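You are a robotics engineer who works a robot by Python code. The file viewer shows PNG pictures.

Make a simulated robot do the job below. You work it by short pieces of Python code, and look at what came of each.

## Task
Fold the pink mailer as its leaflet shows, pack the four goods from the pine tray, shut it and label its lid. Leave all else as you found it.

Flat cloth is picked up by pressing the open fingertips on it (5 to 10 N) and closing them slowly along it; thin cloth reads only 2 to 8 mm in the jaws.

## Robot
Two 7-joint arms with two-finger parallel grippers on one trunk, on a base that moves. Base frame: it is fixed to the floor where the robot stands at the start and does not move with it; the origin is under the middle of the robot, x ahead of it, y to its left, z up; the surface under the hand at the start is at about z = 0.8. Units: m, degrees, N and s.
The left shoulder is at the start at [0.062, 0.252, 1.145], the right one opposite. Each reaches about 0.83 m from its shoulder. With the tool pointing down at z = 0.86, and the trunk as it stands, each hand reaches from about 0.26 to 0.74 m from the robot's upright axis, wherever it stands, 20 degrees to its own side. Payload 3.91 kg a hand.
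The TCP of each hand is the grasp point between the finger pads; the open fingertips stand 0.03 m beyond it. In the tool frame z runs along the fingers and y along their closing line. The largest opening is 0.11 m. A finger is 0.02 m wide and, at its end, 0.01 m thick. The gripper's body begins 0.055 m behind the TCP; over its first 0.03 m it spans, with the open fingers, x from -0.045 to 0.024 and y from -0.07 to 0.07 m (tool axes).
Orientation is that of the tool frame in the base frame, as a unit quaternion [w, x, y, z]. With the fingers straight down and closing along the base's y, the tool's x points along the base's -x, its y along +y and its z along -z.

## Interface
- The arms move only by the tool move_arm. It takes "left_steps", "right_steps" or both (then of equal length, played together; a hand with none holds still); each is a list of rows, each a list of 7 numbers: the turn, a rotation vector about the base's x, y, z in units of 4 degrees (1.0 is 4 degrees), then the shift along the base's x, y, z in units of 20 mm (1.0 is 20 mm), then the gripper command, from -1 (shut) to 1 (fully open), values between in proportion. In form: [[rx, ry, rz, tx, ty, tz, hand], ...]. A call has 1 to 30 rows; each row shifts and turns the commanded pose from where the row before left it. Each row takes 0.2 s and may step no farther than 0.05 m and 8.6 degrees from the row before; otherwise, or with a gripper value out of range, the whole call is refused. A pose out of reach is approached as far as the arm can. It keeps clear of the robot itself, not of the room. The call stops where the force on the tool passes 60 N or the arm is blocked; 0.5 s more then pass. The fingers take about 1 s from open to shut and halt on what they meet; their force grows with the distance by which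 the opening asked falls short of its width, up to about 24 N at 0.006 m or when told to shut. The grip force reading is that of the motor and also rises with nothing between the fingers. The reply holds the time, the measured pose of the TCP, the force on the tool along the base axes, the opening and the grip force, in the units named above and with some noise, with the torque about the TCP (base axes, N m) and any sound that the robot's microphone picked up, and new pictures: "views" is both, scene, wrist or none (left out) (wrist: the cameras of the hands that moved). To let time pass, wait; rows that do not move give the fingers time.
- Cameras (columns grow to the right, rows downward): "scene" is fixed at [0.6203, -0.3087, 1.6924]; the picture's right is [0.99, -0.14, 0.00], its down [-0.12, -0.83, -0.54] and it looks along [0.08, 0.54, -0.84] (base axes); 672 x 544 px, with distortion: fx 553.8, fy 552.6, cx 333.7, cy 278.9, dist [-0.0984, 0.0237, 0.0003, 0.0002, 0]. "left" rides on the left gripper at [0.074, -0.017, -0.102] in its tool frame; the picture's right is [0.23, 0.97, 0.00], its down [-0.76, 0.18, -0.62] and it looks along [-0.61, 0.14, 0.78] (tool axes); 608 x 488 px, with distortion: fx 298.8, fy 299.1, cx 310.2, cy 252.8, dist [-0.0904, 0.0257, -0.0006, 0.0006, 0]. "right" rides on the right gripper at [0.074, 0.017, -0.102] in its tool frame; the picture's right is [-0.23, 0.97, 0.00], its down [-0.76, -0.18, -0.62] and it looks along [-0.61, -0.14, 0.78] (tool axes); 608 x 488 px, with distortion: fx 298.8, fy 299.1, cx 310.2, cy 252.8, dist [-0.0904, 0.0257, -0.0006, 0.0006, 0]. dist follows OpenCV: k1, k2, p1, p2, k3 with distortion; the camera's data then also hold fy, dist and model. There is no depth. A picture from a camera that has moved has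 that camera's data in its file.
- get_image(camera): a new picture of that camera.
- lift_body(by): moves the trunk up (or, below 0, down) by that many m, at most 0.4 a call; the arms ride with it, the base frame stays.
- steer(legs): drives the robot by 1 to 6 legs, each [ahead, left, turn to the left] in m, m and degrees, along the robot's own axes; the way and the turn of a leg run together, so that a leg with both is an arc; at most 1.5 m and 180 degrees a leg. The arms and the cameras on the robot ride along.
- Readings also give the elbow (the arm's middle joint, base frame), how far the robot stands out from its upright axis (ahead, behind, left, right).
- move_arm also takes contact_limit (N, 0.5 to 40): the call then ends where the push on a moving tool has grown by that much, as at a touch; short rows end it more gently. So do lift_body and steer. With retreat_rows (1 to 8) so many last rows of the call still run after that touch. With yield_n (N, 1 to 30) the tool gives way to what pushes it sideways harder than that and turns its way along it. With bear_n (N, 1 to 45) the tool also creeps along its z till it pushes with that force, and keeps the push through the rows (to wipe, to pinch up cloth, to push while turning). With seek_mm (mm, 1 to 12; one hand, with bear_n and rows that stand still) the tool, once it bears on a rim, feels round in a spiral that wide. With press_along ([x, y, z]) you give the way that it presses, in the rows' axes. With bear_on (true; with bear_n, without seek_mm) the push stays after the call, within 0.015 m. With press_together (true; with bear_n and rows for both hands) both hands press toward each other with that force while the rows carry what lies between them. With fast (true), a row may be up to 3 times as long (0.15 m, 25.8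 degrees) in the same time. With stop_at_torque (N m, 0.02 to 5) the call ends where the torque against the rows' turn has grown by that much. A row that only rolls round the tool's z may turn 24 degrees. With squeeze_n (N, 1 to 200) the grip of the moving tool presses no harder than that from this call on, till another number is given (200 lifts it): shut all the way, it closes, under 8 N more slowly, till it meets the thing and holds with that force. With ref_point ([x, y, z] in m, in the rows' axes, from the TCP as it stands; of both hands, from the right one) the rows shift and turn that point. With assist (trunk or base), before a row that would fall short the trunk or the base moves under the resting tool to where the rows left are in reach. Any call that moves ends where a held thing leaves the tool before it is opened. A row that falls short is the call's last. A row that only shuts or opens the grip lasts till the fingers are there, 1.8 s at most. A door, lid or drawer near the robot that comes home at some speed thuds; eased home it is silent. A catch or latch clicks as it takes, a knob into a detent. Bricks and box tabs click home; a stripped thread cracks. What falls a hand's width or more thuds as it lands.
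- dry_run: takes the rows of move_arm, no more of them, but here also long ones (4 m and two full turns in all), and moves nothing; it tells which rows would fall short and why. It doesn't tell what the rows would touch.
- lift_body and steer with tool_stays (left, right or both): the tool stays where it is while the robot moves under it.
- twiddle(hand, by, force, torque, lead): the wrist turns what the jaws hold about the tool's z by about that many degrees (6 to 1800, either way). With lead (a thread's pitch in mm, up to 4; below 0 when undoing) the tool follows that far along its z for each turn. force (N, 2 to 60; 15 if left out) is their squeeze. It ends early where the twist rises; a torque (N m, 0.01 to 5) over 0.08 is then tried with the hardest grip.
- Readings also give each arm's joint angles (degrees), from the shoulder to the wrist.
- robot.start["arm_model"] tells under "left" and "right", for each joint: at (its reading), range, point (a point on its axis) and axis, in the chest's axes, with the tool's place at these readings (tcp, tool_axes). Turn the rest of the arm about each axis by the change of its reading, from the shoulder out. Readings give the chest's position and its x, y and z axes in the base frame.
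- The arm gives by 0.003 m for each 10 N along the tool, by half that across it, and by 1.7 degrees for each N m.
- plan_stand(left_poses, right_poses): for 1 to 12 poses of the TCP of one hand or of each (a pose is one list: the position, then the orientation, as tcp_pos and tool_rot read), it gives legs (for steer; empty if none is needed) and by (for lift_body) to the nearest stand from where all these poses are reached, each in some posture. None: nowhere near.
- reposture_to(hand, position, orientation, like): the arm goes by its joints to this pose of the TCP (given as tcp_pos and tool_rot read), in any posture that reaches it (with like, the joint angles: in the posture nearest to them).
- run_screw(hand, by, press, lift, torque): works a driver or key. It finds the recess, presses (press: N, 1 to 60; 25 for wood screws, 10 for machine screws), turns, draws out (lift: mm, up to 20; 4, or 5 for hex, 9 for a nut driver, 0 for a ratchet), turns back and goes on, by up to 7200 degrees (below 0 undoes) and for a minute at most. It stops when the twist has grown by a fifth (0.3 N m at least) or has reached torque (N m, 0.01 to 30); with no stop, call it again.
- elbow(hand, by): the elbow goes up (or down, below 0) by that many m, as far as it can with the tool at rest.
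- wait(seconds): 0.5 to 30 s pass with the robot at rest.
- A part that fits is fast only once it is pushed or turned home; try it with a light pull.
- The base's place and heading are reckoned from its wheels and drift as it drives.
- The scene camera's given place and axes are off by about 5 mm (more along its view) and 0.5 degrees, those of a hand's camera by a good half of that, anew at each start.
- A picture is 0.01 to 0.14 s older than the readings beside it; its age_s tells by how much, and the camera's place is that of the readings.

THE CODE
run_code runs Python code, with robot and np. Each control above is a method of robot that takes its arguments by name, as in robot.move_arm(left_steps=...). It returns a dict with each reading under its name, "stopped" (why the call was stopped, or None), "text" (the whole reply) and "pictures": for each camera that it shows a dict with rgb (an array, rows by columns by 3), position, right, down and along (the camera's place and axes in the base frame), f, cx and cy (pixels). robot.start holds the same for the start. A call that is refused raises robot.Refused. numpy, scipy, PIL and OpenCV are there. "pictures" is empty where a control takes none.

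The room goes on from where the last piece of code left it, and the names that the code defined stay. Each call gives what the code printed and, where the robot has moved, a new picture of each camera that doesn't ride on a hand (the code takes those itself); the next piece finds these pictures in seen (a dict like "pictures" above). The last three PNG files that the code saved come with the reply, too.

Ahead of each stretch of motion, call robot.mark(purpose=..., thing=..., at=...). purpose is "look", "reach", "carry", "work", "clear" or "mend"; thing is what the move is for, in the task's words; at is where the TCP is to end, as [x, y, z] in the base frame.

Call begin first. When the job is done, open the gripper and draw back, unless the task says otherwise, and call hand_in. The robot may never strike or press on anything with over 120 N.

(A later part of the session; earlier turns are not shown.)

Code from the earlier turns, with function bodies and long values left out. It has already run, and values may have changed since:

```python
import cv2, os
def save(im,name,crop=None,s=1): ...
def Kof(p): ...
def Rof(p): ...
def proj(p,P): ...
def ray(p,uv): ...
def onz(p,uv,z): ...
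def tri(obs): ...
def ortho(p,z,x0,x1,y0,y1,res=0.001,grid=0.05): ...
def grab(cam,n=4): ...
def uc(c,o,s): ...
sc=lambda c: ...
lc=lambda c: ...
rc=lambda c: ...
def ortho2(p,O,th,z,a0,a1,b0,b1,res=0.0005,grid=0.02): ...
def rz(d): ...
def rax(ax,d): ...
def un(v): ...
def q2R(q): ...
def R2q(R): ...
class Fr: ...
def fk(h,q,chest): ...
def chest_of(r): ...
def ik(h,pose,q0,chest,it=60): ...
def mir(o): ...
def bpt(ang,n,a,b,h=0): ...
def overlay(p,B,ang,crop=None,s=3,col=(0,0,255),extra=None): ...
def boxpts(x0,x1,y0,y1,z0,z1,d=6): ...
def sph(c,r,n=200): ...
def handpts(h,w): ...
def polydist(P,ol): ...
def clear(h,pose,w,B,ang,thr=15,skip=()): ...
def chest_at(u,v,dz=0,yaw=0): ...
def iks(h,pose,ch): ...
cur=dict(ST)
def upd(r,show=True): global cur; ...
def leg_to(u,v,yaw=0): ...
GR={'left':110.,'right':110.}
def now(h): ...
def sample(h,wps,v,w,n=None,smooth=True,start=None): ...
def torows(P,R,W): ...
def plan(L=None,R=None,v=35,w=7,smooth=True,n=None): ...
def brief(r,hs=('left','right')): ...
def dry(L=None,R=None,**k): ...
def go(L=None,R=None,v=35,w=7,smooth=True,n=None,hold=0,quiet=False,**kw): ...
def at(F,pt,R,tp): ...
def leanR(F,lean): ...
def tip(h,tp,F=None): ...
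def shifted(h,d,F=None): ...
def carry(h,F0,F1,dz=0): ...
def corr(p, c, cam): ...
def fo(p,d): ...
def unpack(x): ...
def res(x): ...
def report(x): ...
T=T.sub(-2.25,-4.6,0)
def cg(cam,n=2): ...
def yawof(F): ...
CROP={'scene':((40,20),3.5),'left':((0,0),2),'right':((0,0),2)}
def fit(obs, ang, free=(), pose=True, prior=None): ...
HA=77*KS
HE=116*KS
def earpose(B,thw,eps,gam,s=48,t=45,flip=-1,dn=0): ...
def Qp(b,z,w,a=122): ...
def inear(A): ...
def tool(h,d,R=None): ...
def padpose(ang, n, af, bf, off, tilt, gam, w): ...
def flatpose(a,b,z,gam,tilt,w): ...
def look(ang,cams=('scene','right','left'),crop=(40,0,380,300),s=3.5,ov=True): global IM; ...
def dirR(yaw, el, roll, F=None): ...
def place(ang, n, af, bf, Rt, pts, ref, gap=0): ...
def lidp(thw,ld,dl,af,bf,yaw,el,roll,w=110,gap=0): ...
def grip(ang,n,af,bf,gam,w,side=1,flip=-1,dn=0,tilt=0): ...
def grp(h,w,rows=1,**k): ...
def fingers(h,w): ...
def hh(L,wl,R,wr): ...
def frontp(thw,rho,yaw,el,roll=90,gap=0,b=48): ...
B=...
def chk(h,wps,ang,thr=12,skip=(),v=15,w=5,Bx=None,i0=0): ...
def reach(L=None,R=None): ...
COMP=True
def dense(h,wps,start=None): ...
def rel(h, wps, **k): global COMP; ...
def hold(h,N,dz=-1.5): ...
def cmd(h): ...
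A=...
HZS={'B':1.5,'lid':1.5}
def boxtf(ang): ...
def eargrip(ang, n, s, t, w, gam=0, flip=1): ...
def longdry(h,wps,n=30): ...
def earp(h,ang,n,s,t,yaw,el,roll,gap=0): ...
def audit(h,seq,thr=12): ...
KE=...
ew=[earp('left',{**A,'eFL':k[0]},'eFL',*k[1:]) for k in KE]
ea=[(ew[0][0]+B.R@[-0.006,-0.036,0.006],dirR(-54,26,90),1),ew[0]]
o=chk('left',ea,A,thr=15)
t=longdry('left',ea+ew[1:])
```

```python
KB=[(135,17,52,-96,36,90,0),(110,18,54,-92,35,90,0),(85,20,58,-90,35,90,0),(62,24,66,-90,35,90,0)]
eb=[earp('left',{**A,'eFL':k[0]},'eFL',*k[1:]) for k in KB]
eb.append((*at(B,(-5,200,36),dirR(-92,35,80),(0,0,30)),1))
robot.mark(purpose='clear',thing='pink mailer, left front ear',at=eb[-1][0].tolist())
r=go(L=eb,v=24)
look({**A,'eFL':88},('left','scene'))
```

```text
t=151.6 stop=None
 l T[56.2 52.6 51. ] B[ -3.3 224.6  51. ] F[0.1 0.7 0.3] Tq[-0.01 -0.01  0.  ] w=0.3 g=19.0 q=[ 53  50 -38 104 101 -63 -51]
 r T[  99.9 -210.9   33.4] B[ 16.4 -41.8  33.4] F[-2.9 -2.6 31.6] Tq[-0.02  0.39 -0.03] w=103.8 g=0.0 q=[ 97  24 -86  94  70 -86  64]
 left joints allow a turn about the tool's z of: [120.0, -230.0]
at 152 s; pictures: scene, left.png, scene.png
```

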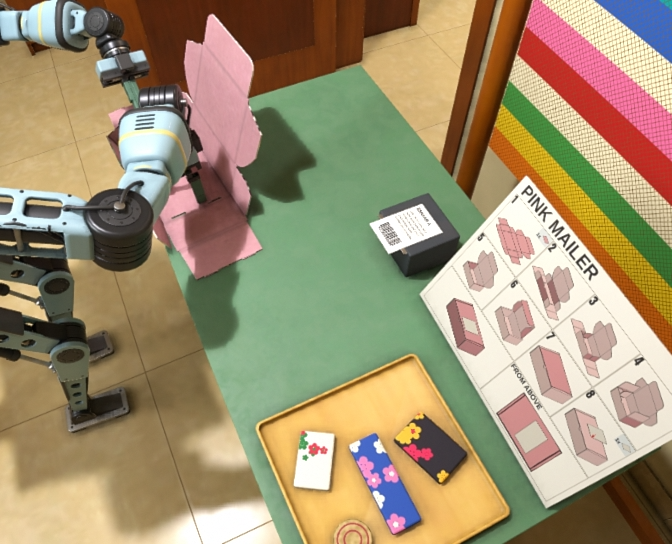

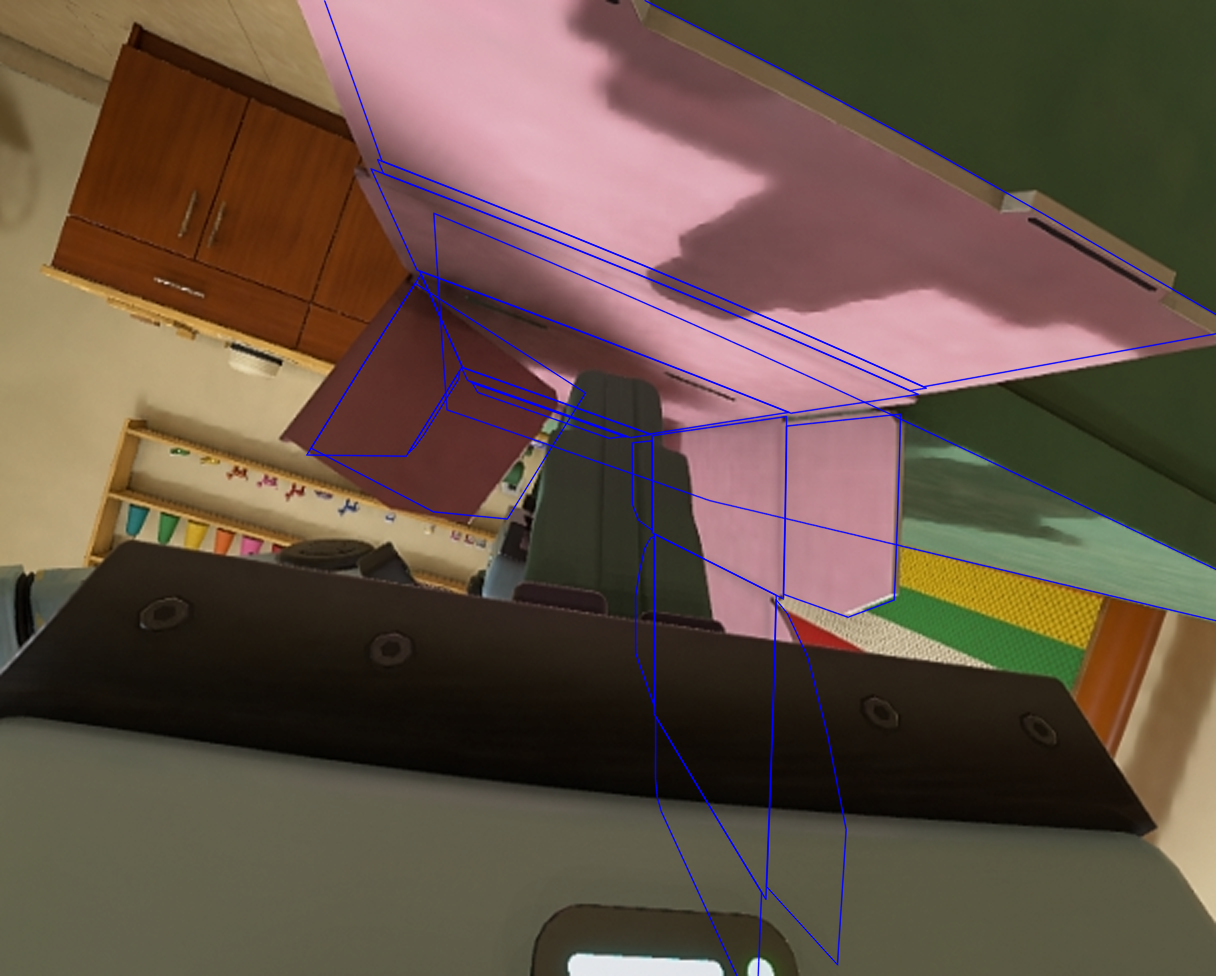

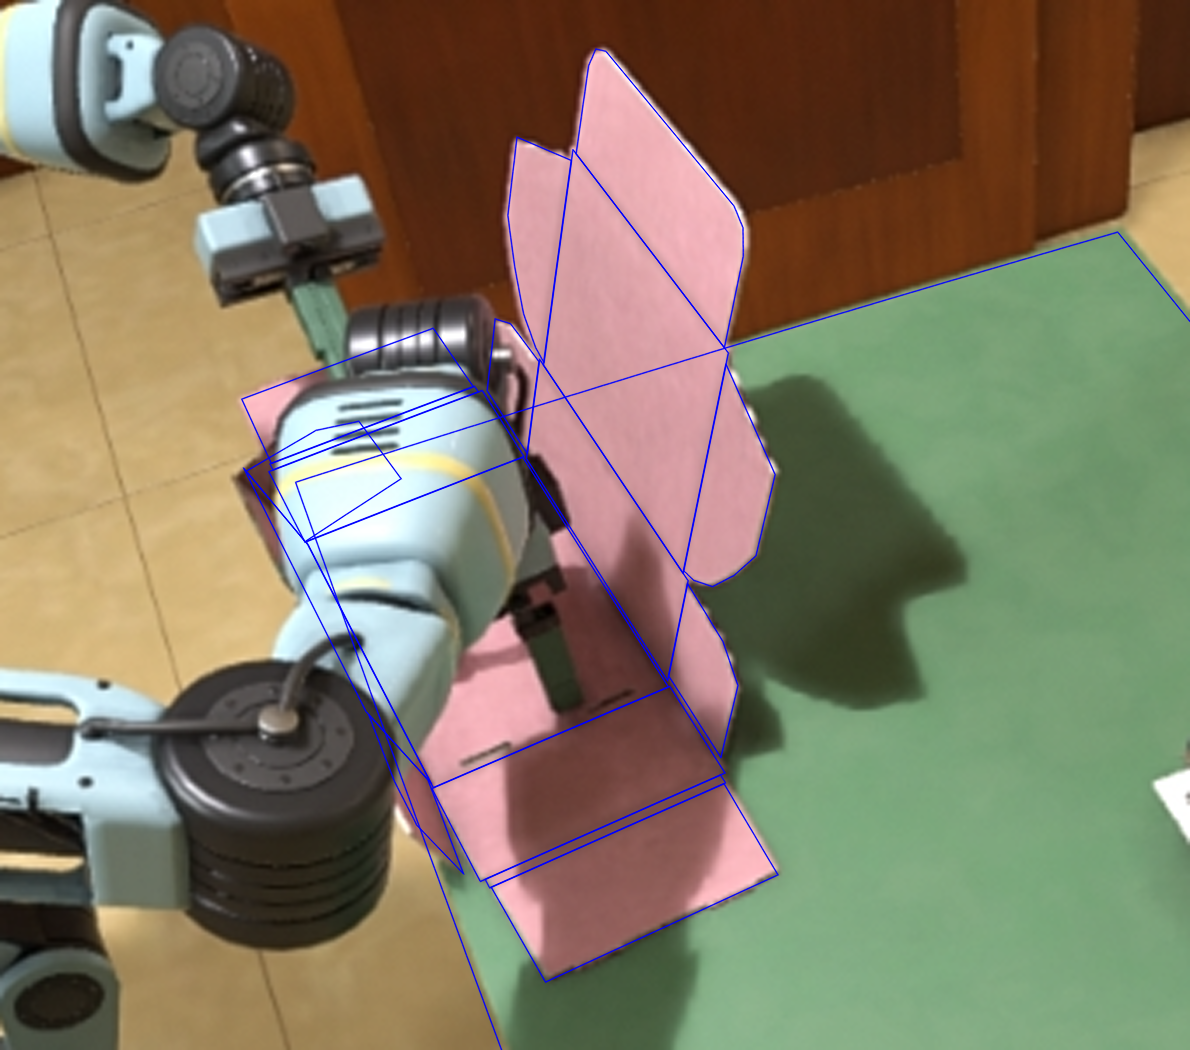

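```python
import inspect, types
g=globals()
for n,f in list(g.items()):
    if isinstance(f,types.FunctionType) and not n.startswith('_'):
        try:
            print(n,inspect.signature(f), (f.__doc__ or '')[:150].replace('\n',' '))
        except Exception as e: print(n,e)
print(A); print(B.pose)
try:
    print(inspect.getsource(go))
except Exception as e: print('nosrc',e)
look(A,['scene','left','right'])
```

```text
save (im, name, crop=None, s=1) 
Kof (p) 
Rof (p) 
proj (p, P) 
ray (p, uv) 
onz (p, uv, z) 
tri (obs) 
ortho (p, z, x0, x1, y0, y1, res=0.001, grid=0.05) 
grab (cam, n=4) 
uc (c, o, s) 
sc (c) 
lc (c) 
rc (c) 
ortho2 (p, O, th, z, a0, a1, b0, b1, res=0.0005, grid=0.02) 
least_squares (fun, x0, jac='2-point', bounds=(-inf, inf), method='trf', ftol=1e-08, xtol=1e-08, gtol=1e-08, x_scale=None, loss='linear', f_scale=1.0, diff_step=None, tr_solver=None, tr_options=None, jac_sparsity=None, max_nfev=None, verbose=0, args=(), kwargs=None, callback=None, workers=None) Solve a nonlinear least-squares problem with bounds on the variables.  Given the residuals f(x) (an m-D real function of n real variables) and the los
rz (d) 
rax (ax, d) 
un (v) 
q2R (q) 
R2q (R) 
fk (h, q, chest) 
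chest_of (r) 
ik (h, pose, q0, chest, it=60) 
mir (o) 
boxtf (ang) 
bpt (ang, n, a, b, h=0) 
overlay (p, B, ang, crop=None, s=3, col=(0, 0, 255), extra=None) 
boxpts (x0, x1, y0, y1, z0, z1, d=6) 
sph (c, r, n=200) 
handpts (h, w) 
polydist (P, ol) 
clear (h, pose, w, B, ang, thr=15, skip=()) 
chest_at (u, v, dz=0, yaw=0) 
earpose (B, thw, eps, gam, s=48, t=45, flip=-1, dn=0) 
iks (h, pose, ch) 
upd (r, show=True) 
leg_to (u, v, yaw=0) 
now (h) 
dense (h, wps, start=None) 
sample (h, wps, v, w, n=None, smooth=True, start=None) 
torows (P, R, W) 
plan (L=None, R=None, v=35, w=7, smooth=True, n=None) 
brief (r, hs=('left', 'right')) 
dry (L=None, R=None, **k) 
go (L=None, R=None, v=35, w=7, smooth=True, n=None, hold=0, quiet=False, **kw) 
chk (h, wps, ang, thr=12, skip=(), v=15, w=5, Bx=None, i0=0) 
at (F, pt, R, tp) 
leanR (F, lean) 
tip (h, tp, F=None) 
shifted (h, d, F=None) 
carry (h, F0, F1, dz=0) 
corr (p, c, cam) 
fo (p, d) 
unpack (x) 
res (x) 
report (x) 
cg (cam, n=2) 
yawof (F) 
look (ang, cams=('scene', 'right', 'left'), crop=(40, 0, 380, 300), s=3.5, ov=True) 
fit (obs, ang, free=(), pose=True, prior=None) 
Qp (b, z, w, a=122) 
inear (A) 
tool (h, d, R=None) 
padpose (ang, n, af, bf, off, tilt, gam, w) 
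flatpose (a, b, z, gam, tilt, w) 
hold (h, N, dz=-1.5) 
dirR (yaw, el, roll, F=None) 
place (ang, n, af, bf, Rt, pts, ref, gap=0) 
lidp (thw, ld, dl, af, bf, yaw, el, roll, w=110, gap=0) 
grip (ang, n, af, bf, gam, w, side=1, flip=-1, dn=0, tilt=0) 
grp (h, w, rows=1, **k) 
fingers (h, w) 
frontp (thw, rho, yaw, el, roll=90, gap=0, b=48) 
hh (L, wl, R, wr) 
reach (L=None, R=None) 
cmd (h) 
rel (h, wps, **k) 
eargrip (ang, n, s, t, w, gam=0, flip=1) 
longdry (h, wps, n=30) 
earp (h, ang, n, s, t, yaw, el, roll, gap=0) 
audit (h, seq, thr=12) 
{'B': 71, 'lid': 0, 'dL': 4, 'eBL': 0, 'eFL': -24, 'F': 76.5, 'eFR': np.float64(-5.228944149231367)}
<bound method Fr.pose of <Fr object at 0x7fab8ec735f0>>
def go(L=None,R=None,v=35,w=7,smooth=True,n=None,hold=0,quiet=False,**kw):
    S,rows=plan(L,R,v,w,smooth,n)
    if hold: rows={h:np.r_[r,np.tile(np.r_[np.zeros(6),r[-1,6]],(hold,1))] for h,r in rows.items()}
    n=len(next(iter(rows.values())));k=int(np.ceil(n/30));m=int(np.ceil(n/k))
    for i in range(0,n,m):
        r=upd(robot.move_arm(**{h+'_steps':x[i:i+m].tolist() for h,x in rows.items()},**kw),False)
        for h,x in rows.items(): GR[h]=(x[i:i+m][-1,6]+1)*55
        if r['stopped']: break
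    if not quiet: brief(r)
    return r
at 152 s; pictures: scene.png, left.png, right.png
```

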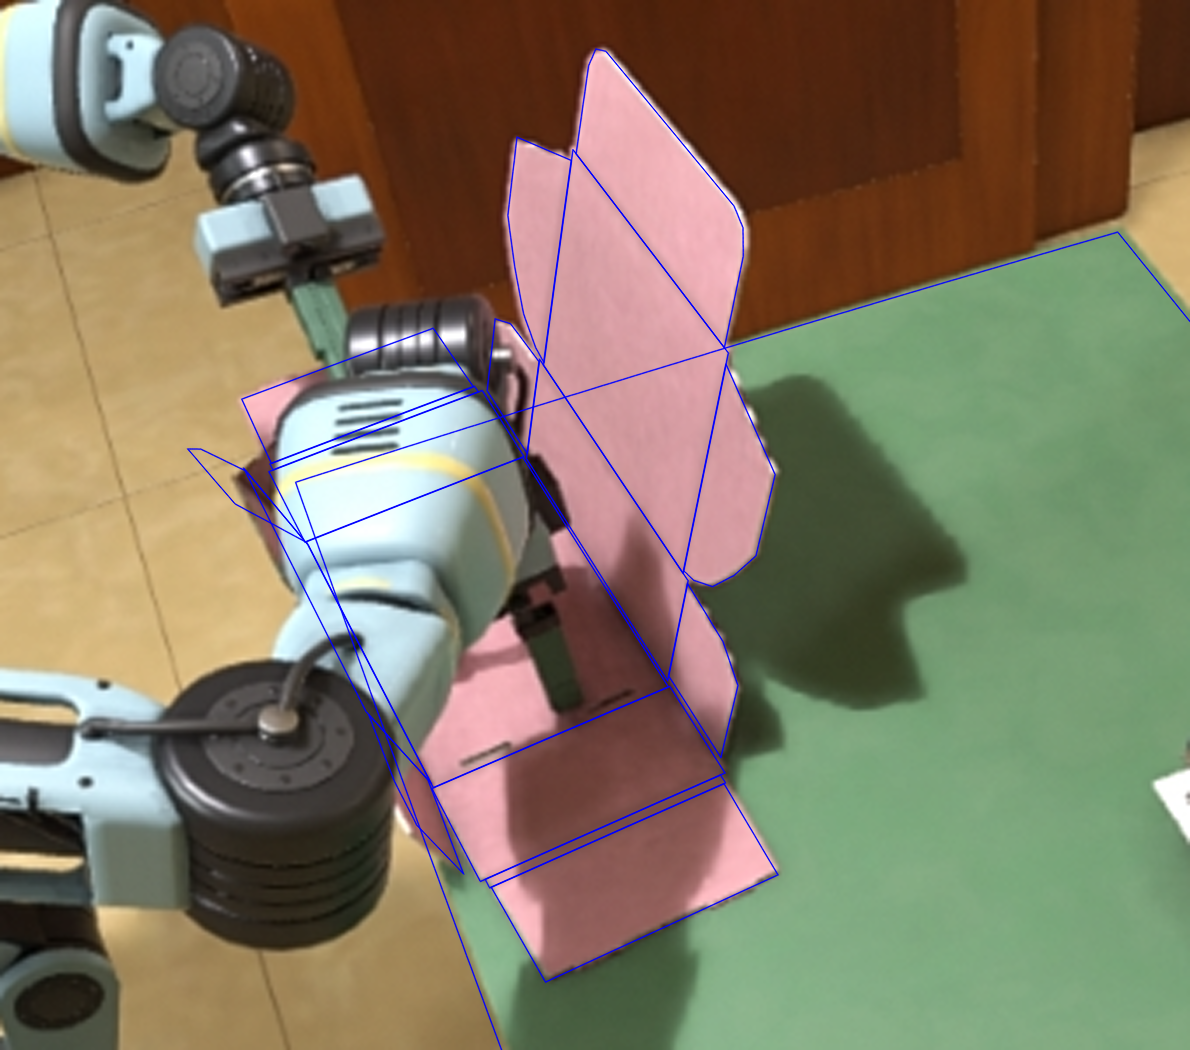

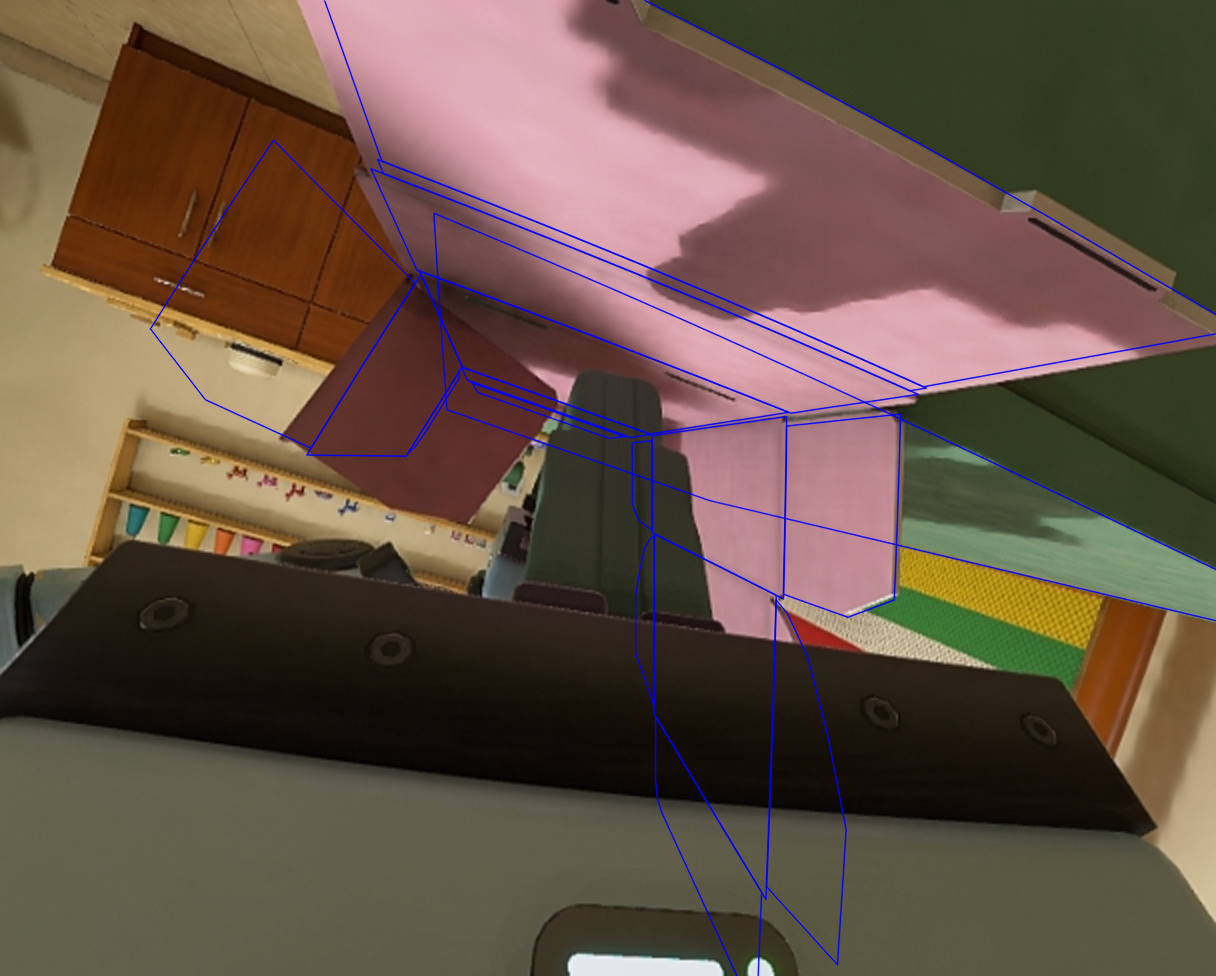

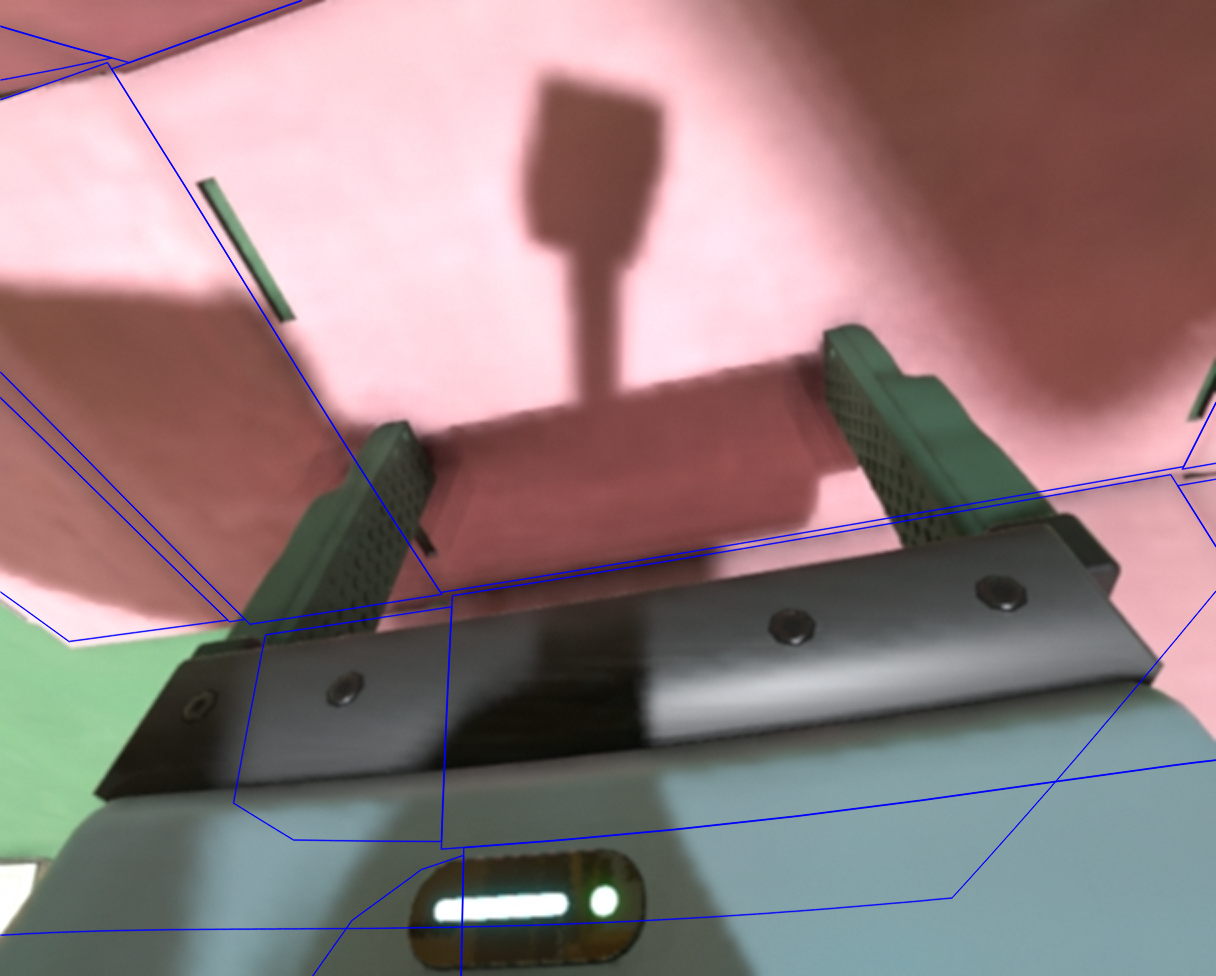

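```python
A.update(F=73,eFL=92)
obs=[('left','eFL',(-79.5,187.4,-1.3),(555,393)),('left','eFL',(-135.4,187.4,-1.3),(470,522)),('left','eFL',(-150.1,113.8,-1.3),(281,438)),
('left','eBL',(79.5,187.4),(903,418)),('left','eBL',(135.4,187.4),(896,601)),('left','eBL',(147.1,162.8),(848,617)),
('scene','iR',(-70.6,-276.6),(545,982)),('scene','iR',(70.6,-276.6),(779,875)),('scene','iL',(-70.6,276.6),(242,399)),
('scene','lid',(299.2,-106.9),(728,349)),('scene','lid',(152,-106.9),(687,575))]
B2,A2=fit(obs,A,('F','eFL','B','eBL','lid'))
print(COMP, HZS)
print(cur['robot x, y, heading'], cur['left_joint angles'],cur['right_joint angles'])
```

```text
pose [  79.9 -171.4    5.2] {'F': np.float64(68.5), 'eFL': np.float64(107.4), 'B': np.float64(70.7), 'eBL': np.float64(-1.8), 'lid': np.float64(0.1)} res [ 0.8  9.8 -0.1 -2.4  2.6 -3.2 -0.5 -1.7  0.2 -0.9  0.2 -0.4  0.1 -0.4 -0.4 -0.5 -0.5 -0.5  0.1  1.7 -2.1 -0.5]
True {'B': 1.5, 'lid': 1.5}
[-0.0776, 0.4762, 17.1] [52.9, 49.6, -38.1, 104.5, 100.7, -62.7, -50.9] [96.8, 24.2, -85.8, 93.7, 70.2, -86.3, 63.9]
at 152 s; pictures: none, as the robot has not moved
```

```python
p=IM['left']
ims=[]
for Fa,ea in ((73,92),(70,100)):
    ims.append(overlay(p,B,{**A,'F':Fa,'eFL':ea},(120,110,320,280),4))
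raw=cv2.resize(p['rgb'][110:280,120:320],None,fx=4,fy=4,interpolation=cv2.INTER_CUBIC)
raw=np.clip((raw/255.)**0.55*255,0,255).astype(np.uint8)
save(np.concatenate(ims,1),'a.png');save(raw,'b.png')
```

```text
at 152 s; pictures: a.png, b.png
```

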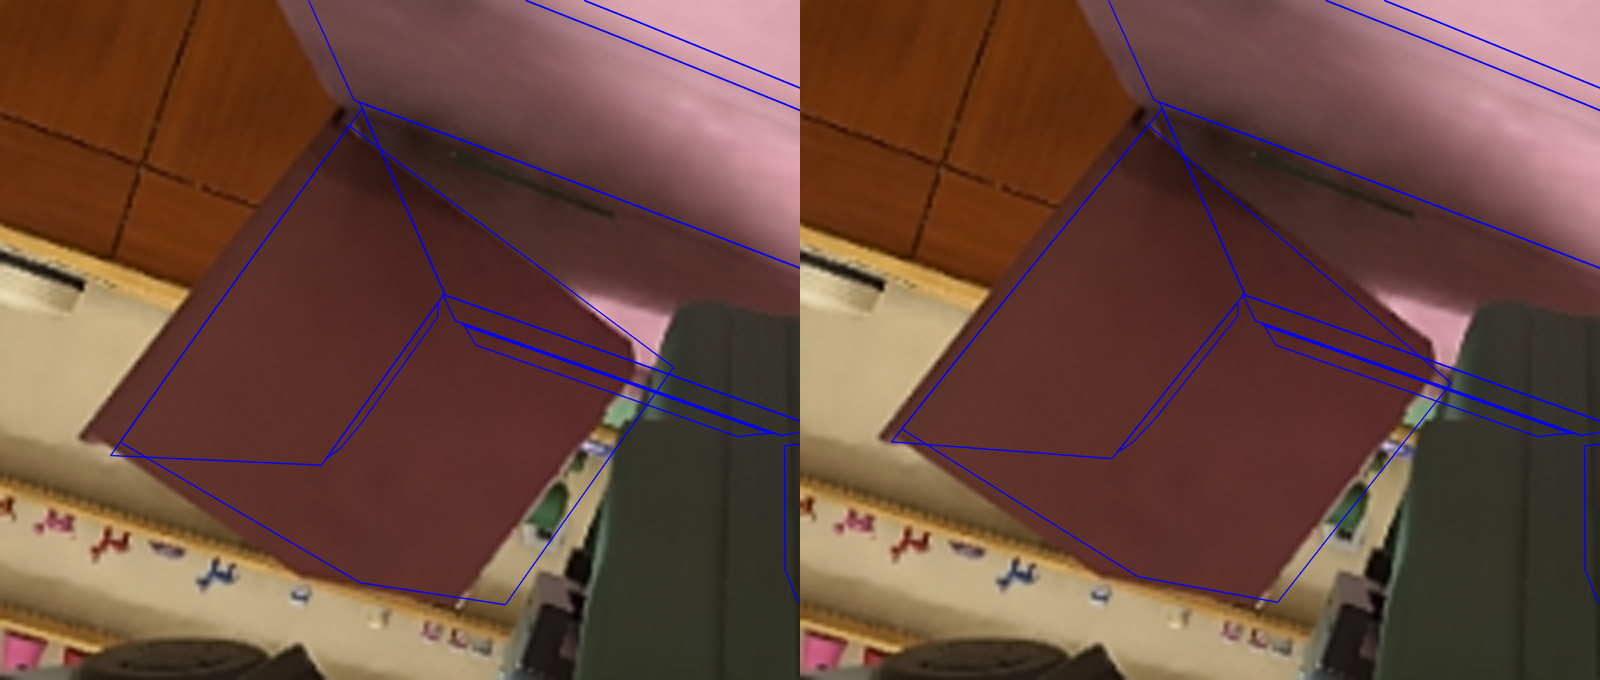

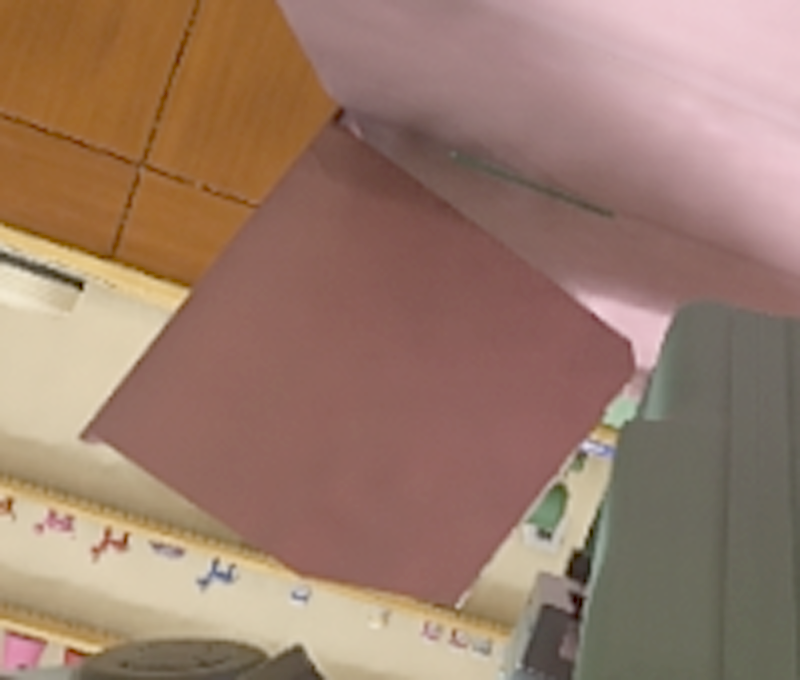

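```python
z2=lambda c:( (120+ (c[0]+.5)/4)*2-.5, (110+(c[1]+.5)/4)*2-.5)
obs=[('left','eFL',(-135.1,187.2,-1.0),z2((460,606))),('left','eFL',(-147.5,162.8,-1.0),z2((305,575))),('left','F',(-153,113.8,-1.5),z2((80,437))),
('left','oL',(-76.5,117.7,1.5),z2((338,108))),('left','oL',(-76.5,195.2,1.5),(352,165)),
('left','eBL',(79.5,187.4),(903,418)),('left','eBL',(135.4,187.4),(896,601)),('left','eBL',(147.1,162.8),(848,617)),
('scene','iR',(-70.6,-276.6),(545,982)),('scene','iR',(70.6,-276.6),(779,875)),('scene','iL',(-70.6,276.6),(242,399)),
('scene','lid',(299.2,-106.9),(728,349)),('scene','lid',(152,-106.9),(687,575))]
obs=[o for i,o in enumerate(obs) if i!=4]
B2,A2=fit(obs,A,('F','eFL','B','eBL','lid'))
A.update(F=71,eFL=102)
seq=[]
for e,yaw,gap in ((0,-106,8),(0,-106,0),(25,-102,0),(50,-98,0),(75,-93,0),(100,-88,0),(125,-82,0),(146,-76,0)):
    an={**A,'eBL':e};seq.append((earp('left',an,'eBL',20,50,yaw,35,88,gap),an,('eBL',)))
audit('left',seq)
```

```text
pose [  80.  -171.8    5.2] {'F': np.float64(67.8), 'eFL': np.float64(99.2), 'B': np.float64(70.7), 'eBL': np.float64(-2.1), 'lid': np.float64(0.2)} res [ 0.2 -0.1  3.4  0.5 -1.5 -2.7  3.3  0.4 -0.5 -1.6  0.2 -1.   0.2 -0.6  0.4 -0.2 -0.2 -0.4 -0.4 -0.3  0.1  1.8 -1.9 -0.4]
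[109. 164.  13.] 56 0 {'f+:table': 7, 'f-:table': 9} 156
[101. 164.  15.] 60 0 {'f+:table': 9, 'f-:table': 10} 152
[ 76. 166.  24.] 74 0 {} 143
[ 55. 156.  31.] 85 0 {} 128
[ 40. 136.  36.] 93 0 {} 106
[ 36. 113.  38.] 98 0 {} 82
[40. 93. 37.] 101 0 {} 63
[49. 78. 33.] 102 0 {} 49
at 152 s; pictures: none, as the robot has not moved
```

```python
A.update(F=69,eFL=100,eBL=-2)
B=T.sub(80,-171.5,5.2)
arc=[];seq=[]
for e,s,yaw,gap in ((0,26,-106,5),(25,23,-102,0),(50,20,-98,0),(75,19,-93,0),(100,19,-88,0),(125,19,-82,0),(147,19,-76,0)):
    an={**A,'eBL':e};po=earp('left',an,'eBL',s,50,yaw,35,85,gap);arc.append(po);seq.append((po,an,('eBL',)))
w0=(*at(B,(65,206,33),dirR(-101,35,83),(0,0,30)),1);w1=(*at(B,(110,199,24),dirR(-106,35,85),(0,0,30)),1)
c=chk('left',[w0,w1,arc[0]],A,thr=9);audit('left',seq)
ok=all(v[0]>=4 for v in c.values()) and reach(L=[w0,w1]+arc)
if ok:
    robot.mark(purpose='reach',thing="pink mailer's left back ear",at=arc[0][0].tolist())
    go(L=[w0,w1,arc[0]],v=28,w=7)
    look(A,['scene','left'])
```

```text
left 13 {'f-:eBL': (4, 12)}
[108. 164.  19.] 58 0 {'f+:table': 12} 154
[ 77. 165.  27.] 74 0 {} 142
[ 55. 156.  31.] 85 0 {} 128
[ 40. 137.  35.] 93 0 {} 106
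[ 35. 113.  37.] 98 0 {} 81
[39. 93. 36.] 101 0 {} 62
[49. 78. 32.] 101 0 {} 48
every row is in reach
t=153.3 stop=None
 l T[176.2  23.3  38.5] B[113.5 185.3  38.5] F[-0.  -0.1  0.4] Tq[ 0.01 -0.02 -0.01] w=0.3 g=18.9 q=[ 76  26 -43  59 102 -85 -80]
 r T[  99.9 -210.9   33.4] B[ 16.2 -41.1  33.4] F[-3.8 -3.1 31.4] Tq[-0.02  0.4   0.  ] w=103.8 g=0.0 q=[ 97  24 -86  94  70 -86  64]
 left joints allow a turn about the tool's z of: [90.0, -260.0]
at 153 s; pictures: scene, scene.png, left.png
```

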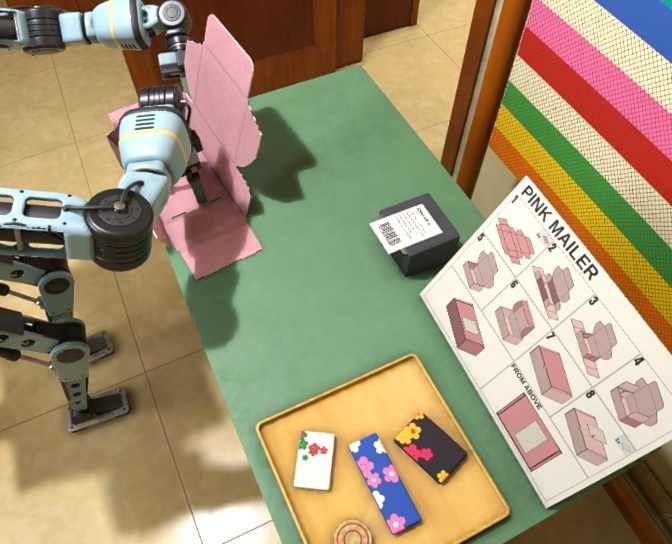

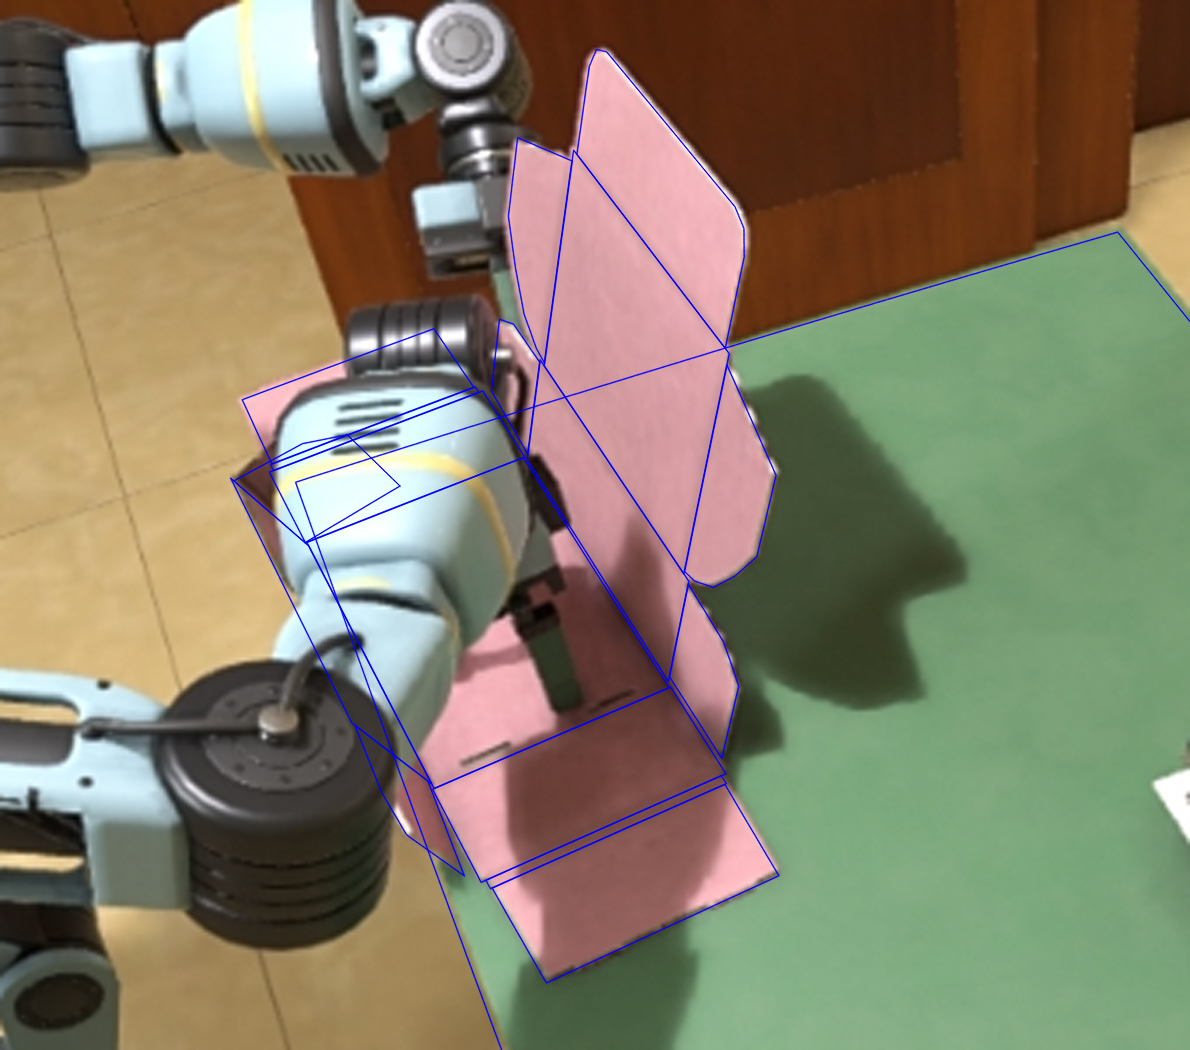

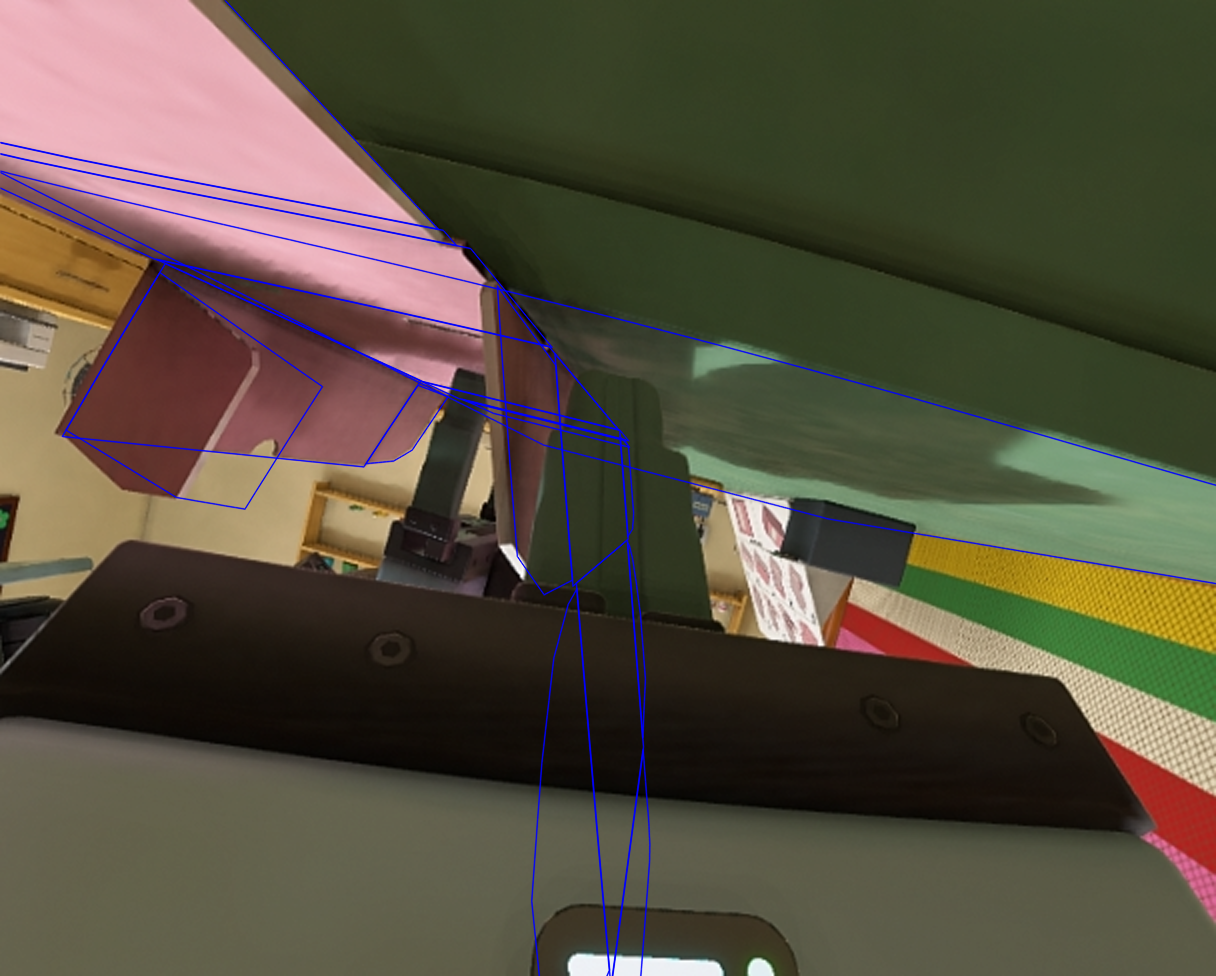

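```python
IM['left0']=p;CROP['left0']=CROP['left']
obs=[('left','eFL',(-135.1,187.2,-1.0),(176,496)),('left','eFL',(-147.5,162.8,-1.0),(122,489)),('left','F',(-153,113.8,-1.5),(57,433)),
('left','oL',(-76.5,117.7,1.5),(158,262)),('left','F',(-153,-113.8,1.5),(365,465)),
('left','eBL',(79.5,187.4,0),(487,288)),('left','eBL',(135.4,187.4,0),(505,544)),
('left0','eFL',(-135.1,187.2,-1.0),z2((460,606))),('left0','eFL',(-147.5,162.8,-1.0),z2((305,575))),('left0','F',(-153,113.8,-1.5),z2((80,437))),
('left0','oL',(-76.5,117.7,1.5),z2((338,108))),
('left0','eBL',(79.5,187.4),(903,418)),('left0','eBL',(135.4,187.4),(896,601)),
('scene','iR',(-70.6,-276.6),(545,982)),('scene','iR',(70.6,-276.6),(779,875)),('scene','iL',(-70.6,276.6),(242,399)),
('scene','lid',(299.2,-106.9),(728,349)),('scene','lid',(152,-106.9),(687,575))]
B2,A2=fit(obs,{**A,'eFL':78},('F','eFL','B','eBL','lid'))
save(overlay(IM['left'],B2,A2,(0,100,300,310),4),'a.png')
save(overlay(IM['left0'],B2,A2,(120,110,320,280),4),'b.png')
```

```text
pose [  79.2 -171.2    5.3] {'F': np.float64(69.9), 'eFL': np.float64(75.6), 'B': np.float64(70.1), 'eBL': np.float64(-1.4), 'lid': np.float64(0.7)} res [-0.8  4.2  0.7  3.1  1.   1.  -4.1 -0.1  0.3  2.2  0.1 -1.3  1.8  2.9 -0.7  1.4  0.2  1.6 -0.  -0.7  2.  -0.2 -1.8 -2.2 -0.4 -1.1  0.  -0.4 -0.6 -0.7 -1.2
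 -0.3  0.1  1.5 -2.1 -0.7]
at 153 s; pictures: a.png, b.png
```

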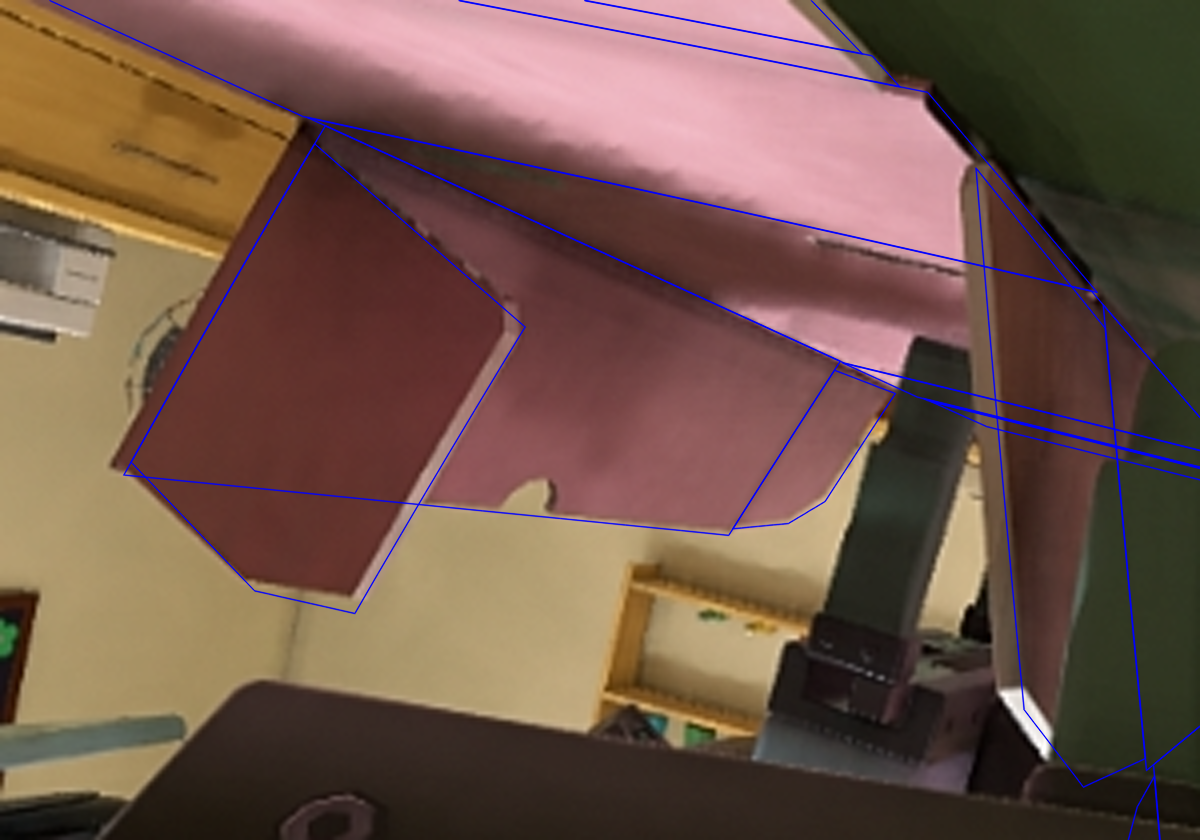

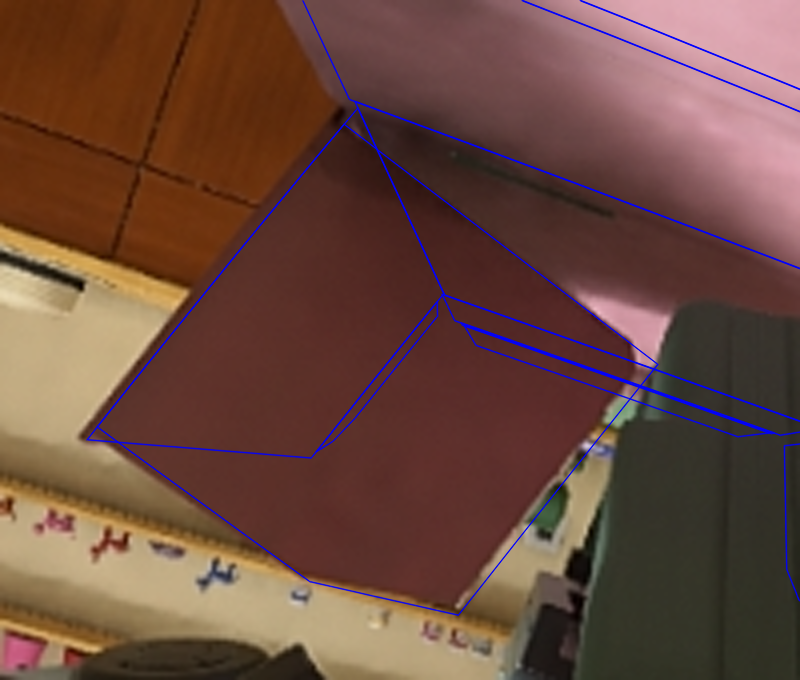

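```python
A.update(F=70,eFL=75.5,B=70.3,eBL=-1.5);B=T.sub(79.3,-171.2,5.3)
arc=[];seq=[]
for e,s,yaw,gap in ((25,23,-102,0),(50,20,-98,0),(75,19,-93,0),(100,19,-88,0),(125,19,-82,0),(142,19,-77,0),(158,19,-72,0)):
    an={**A,'eBL':e};po=earp('left',an,'eBL',s,50,yaw,35,85,gap);arc.append(po);seq.append((po,an,('eBL',)))
back=[earp('left',{**A,'eBL':e},'eBL',s,50,yaw,35,85,gap) for e,s,yaw,gap in ((125,20,-82,0),(95,22,-88,0),(70,24,-91,3))]
back.append((*at(B,(40,190,38),dirR(-92,35,85),(0,0,30)),1))
audit('left',seq)
if reach(L=arc+back):
    robot.mark(purpose='work',thing="pink mailer's left back ear",at=arc[-1][0].tolist())
    r=go(L=arc,v=14,w=7)
    look({**A,'eBL':158},['left'])
```

```text
[ 78. 165.  27.] 75 0 {} 143
[ 56. 156.  31.] 85 0 {} 128
[ 40. 137.  36.] 94 0 {} 106
[ 36. 113.  37.] 98 0 {} 81
[40. 93. 36.] 101 0 {} 62
[47. 81. 33.] 102 0 {'body:eFL': 3} 51
[57. 71. 30.] 102 0 {'body:dL': 11, 'body:eFL': 1} 45
every row is in reach
t=156.5 stop=None
 l T[119.9 -71.7  48.2] B[49.7 95.3 48.2] F[1.3 2.1 1.1] Tq[ 0.    0.06 -0.02] w=0.3 g=18.8 q=[ 60  32 -48 103  66 -50 -19]
 r T[  99.9 -210.8   33.4] B[ 16.8 -41.4  33.4] F[-4.2 -2.9 31.8] Tq[-0.03  0.36 -0.06] w=103.8 g=0.1 q=[ 97  24 -86  94  70 -86  64]
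 left joints allow a turn about the tool's z of: [350.0, -220.0]
at 157 s; pictures: scene, left.png
```

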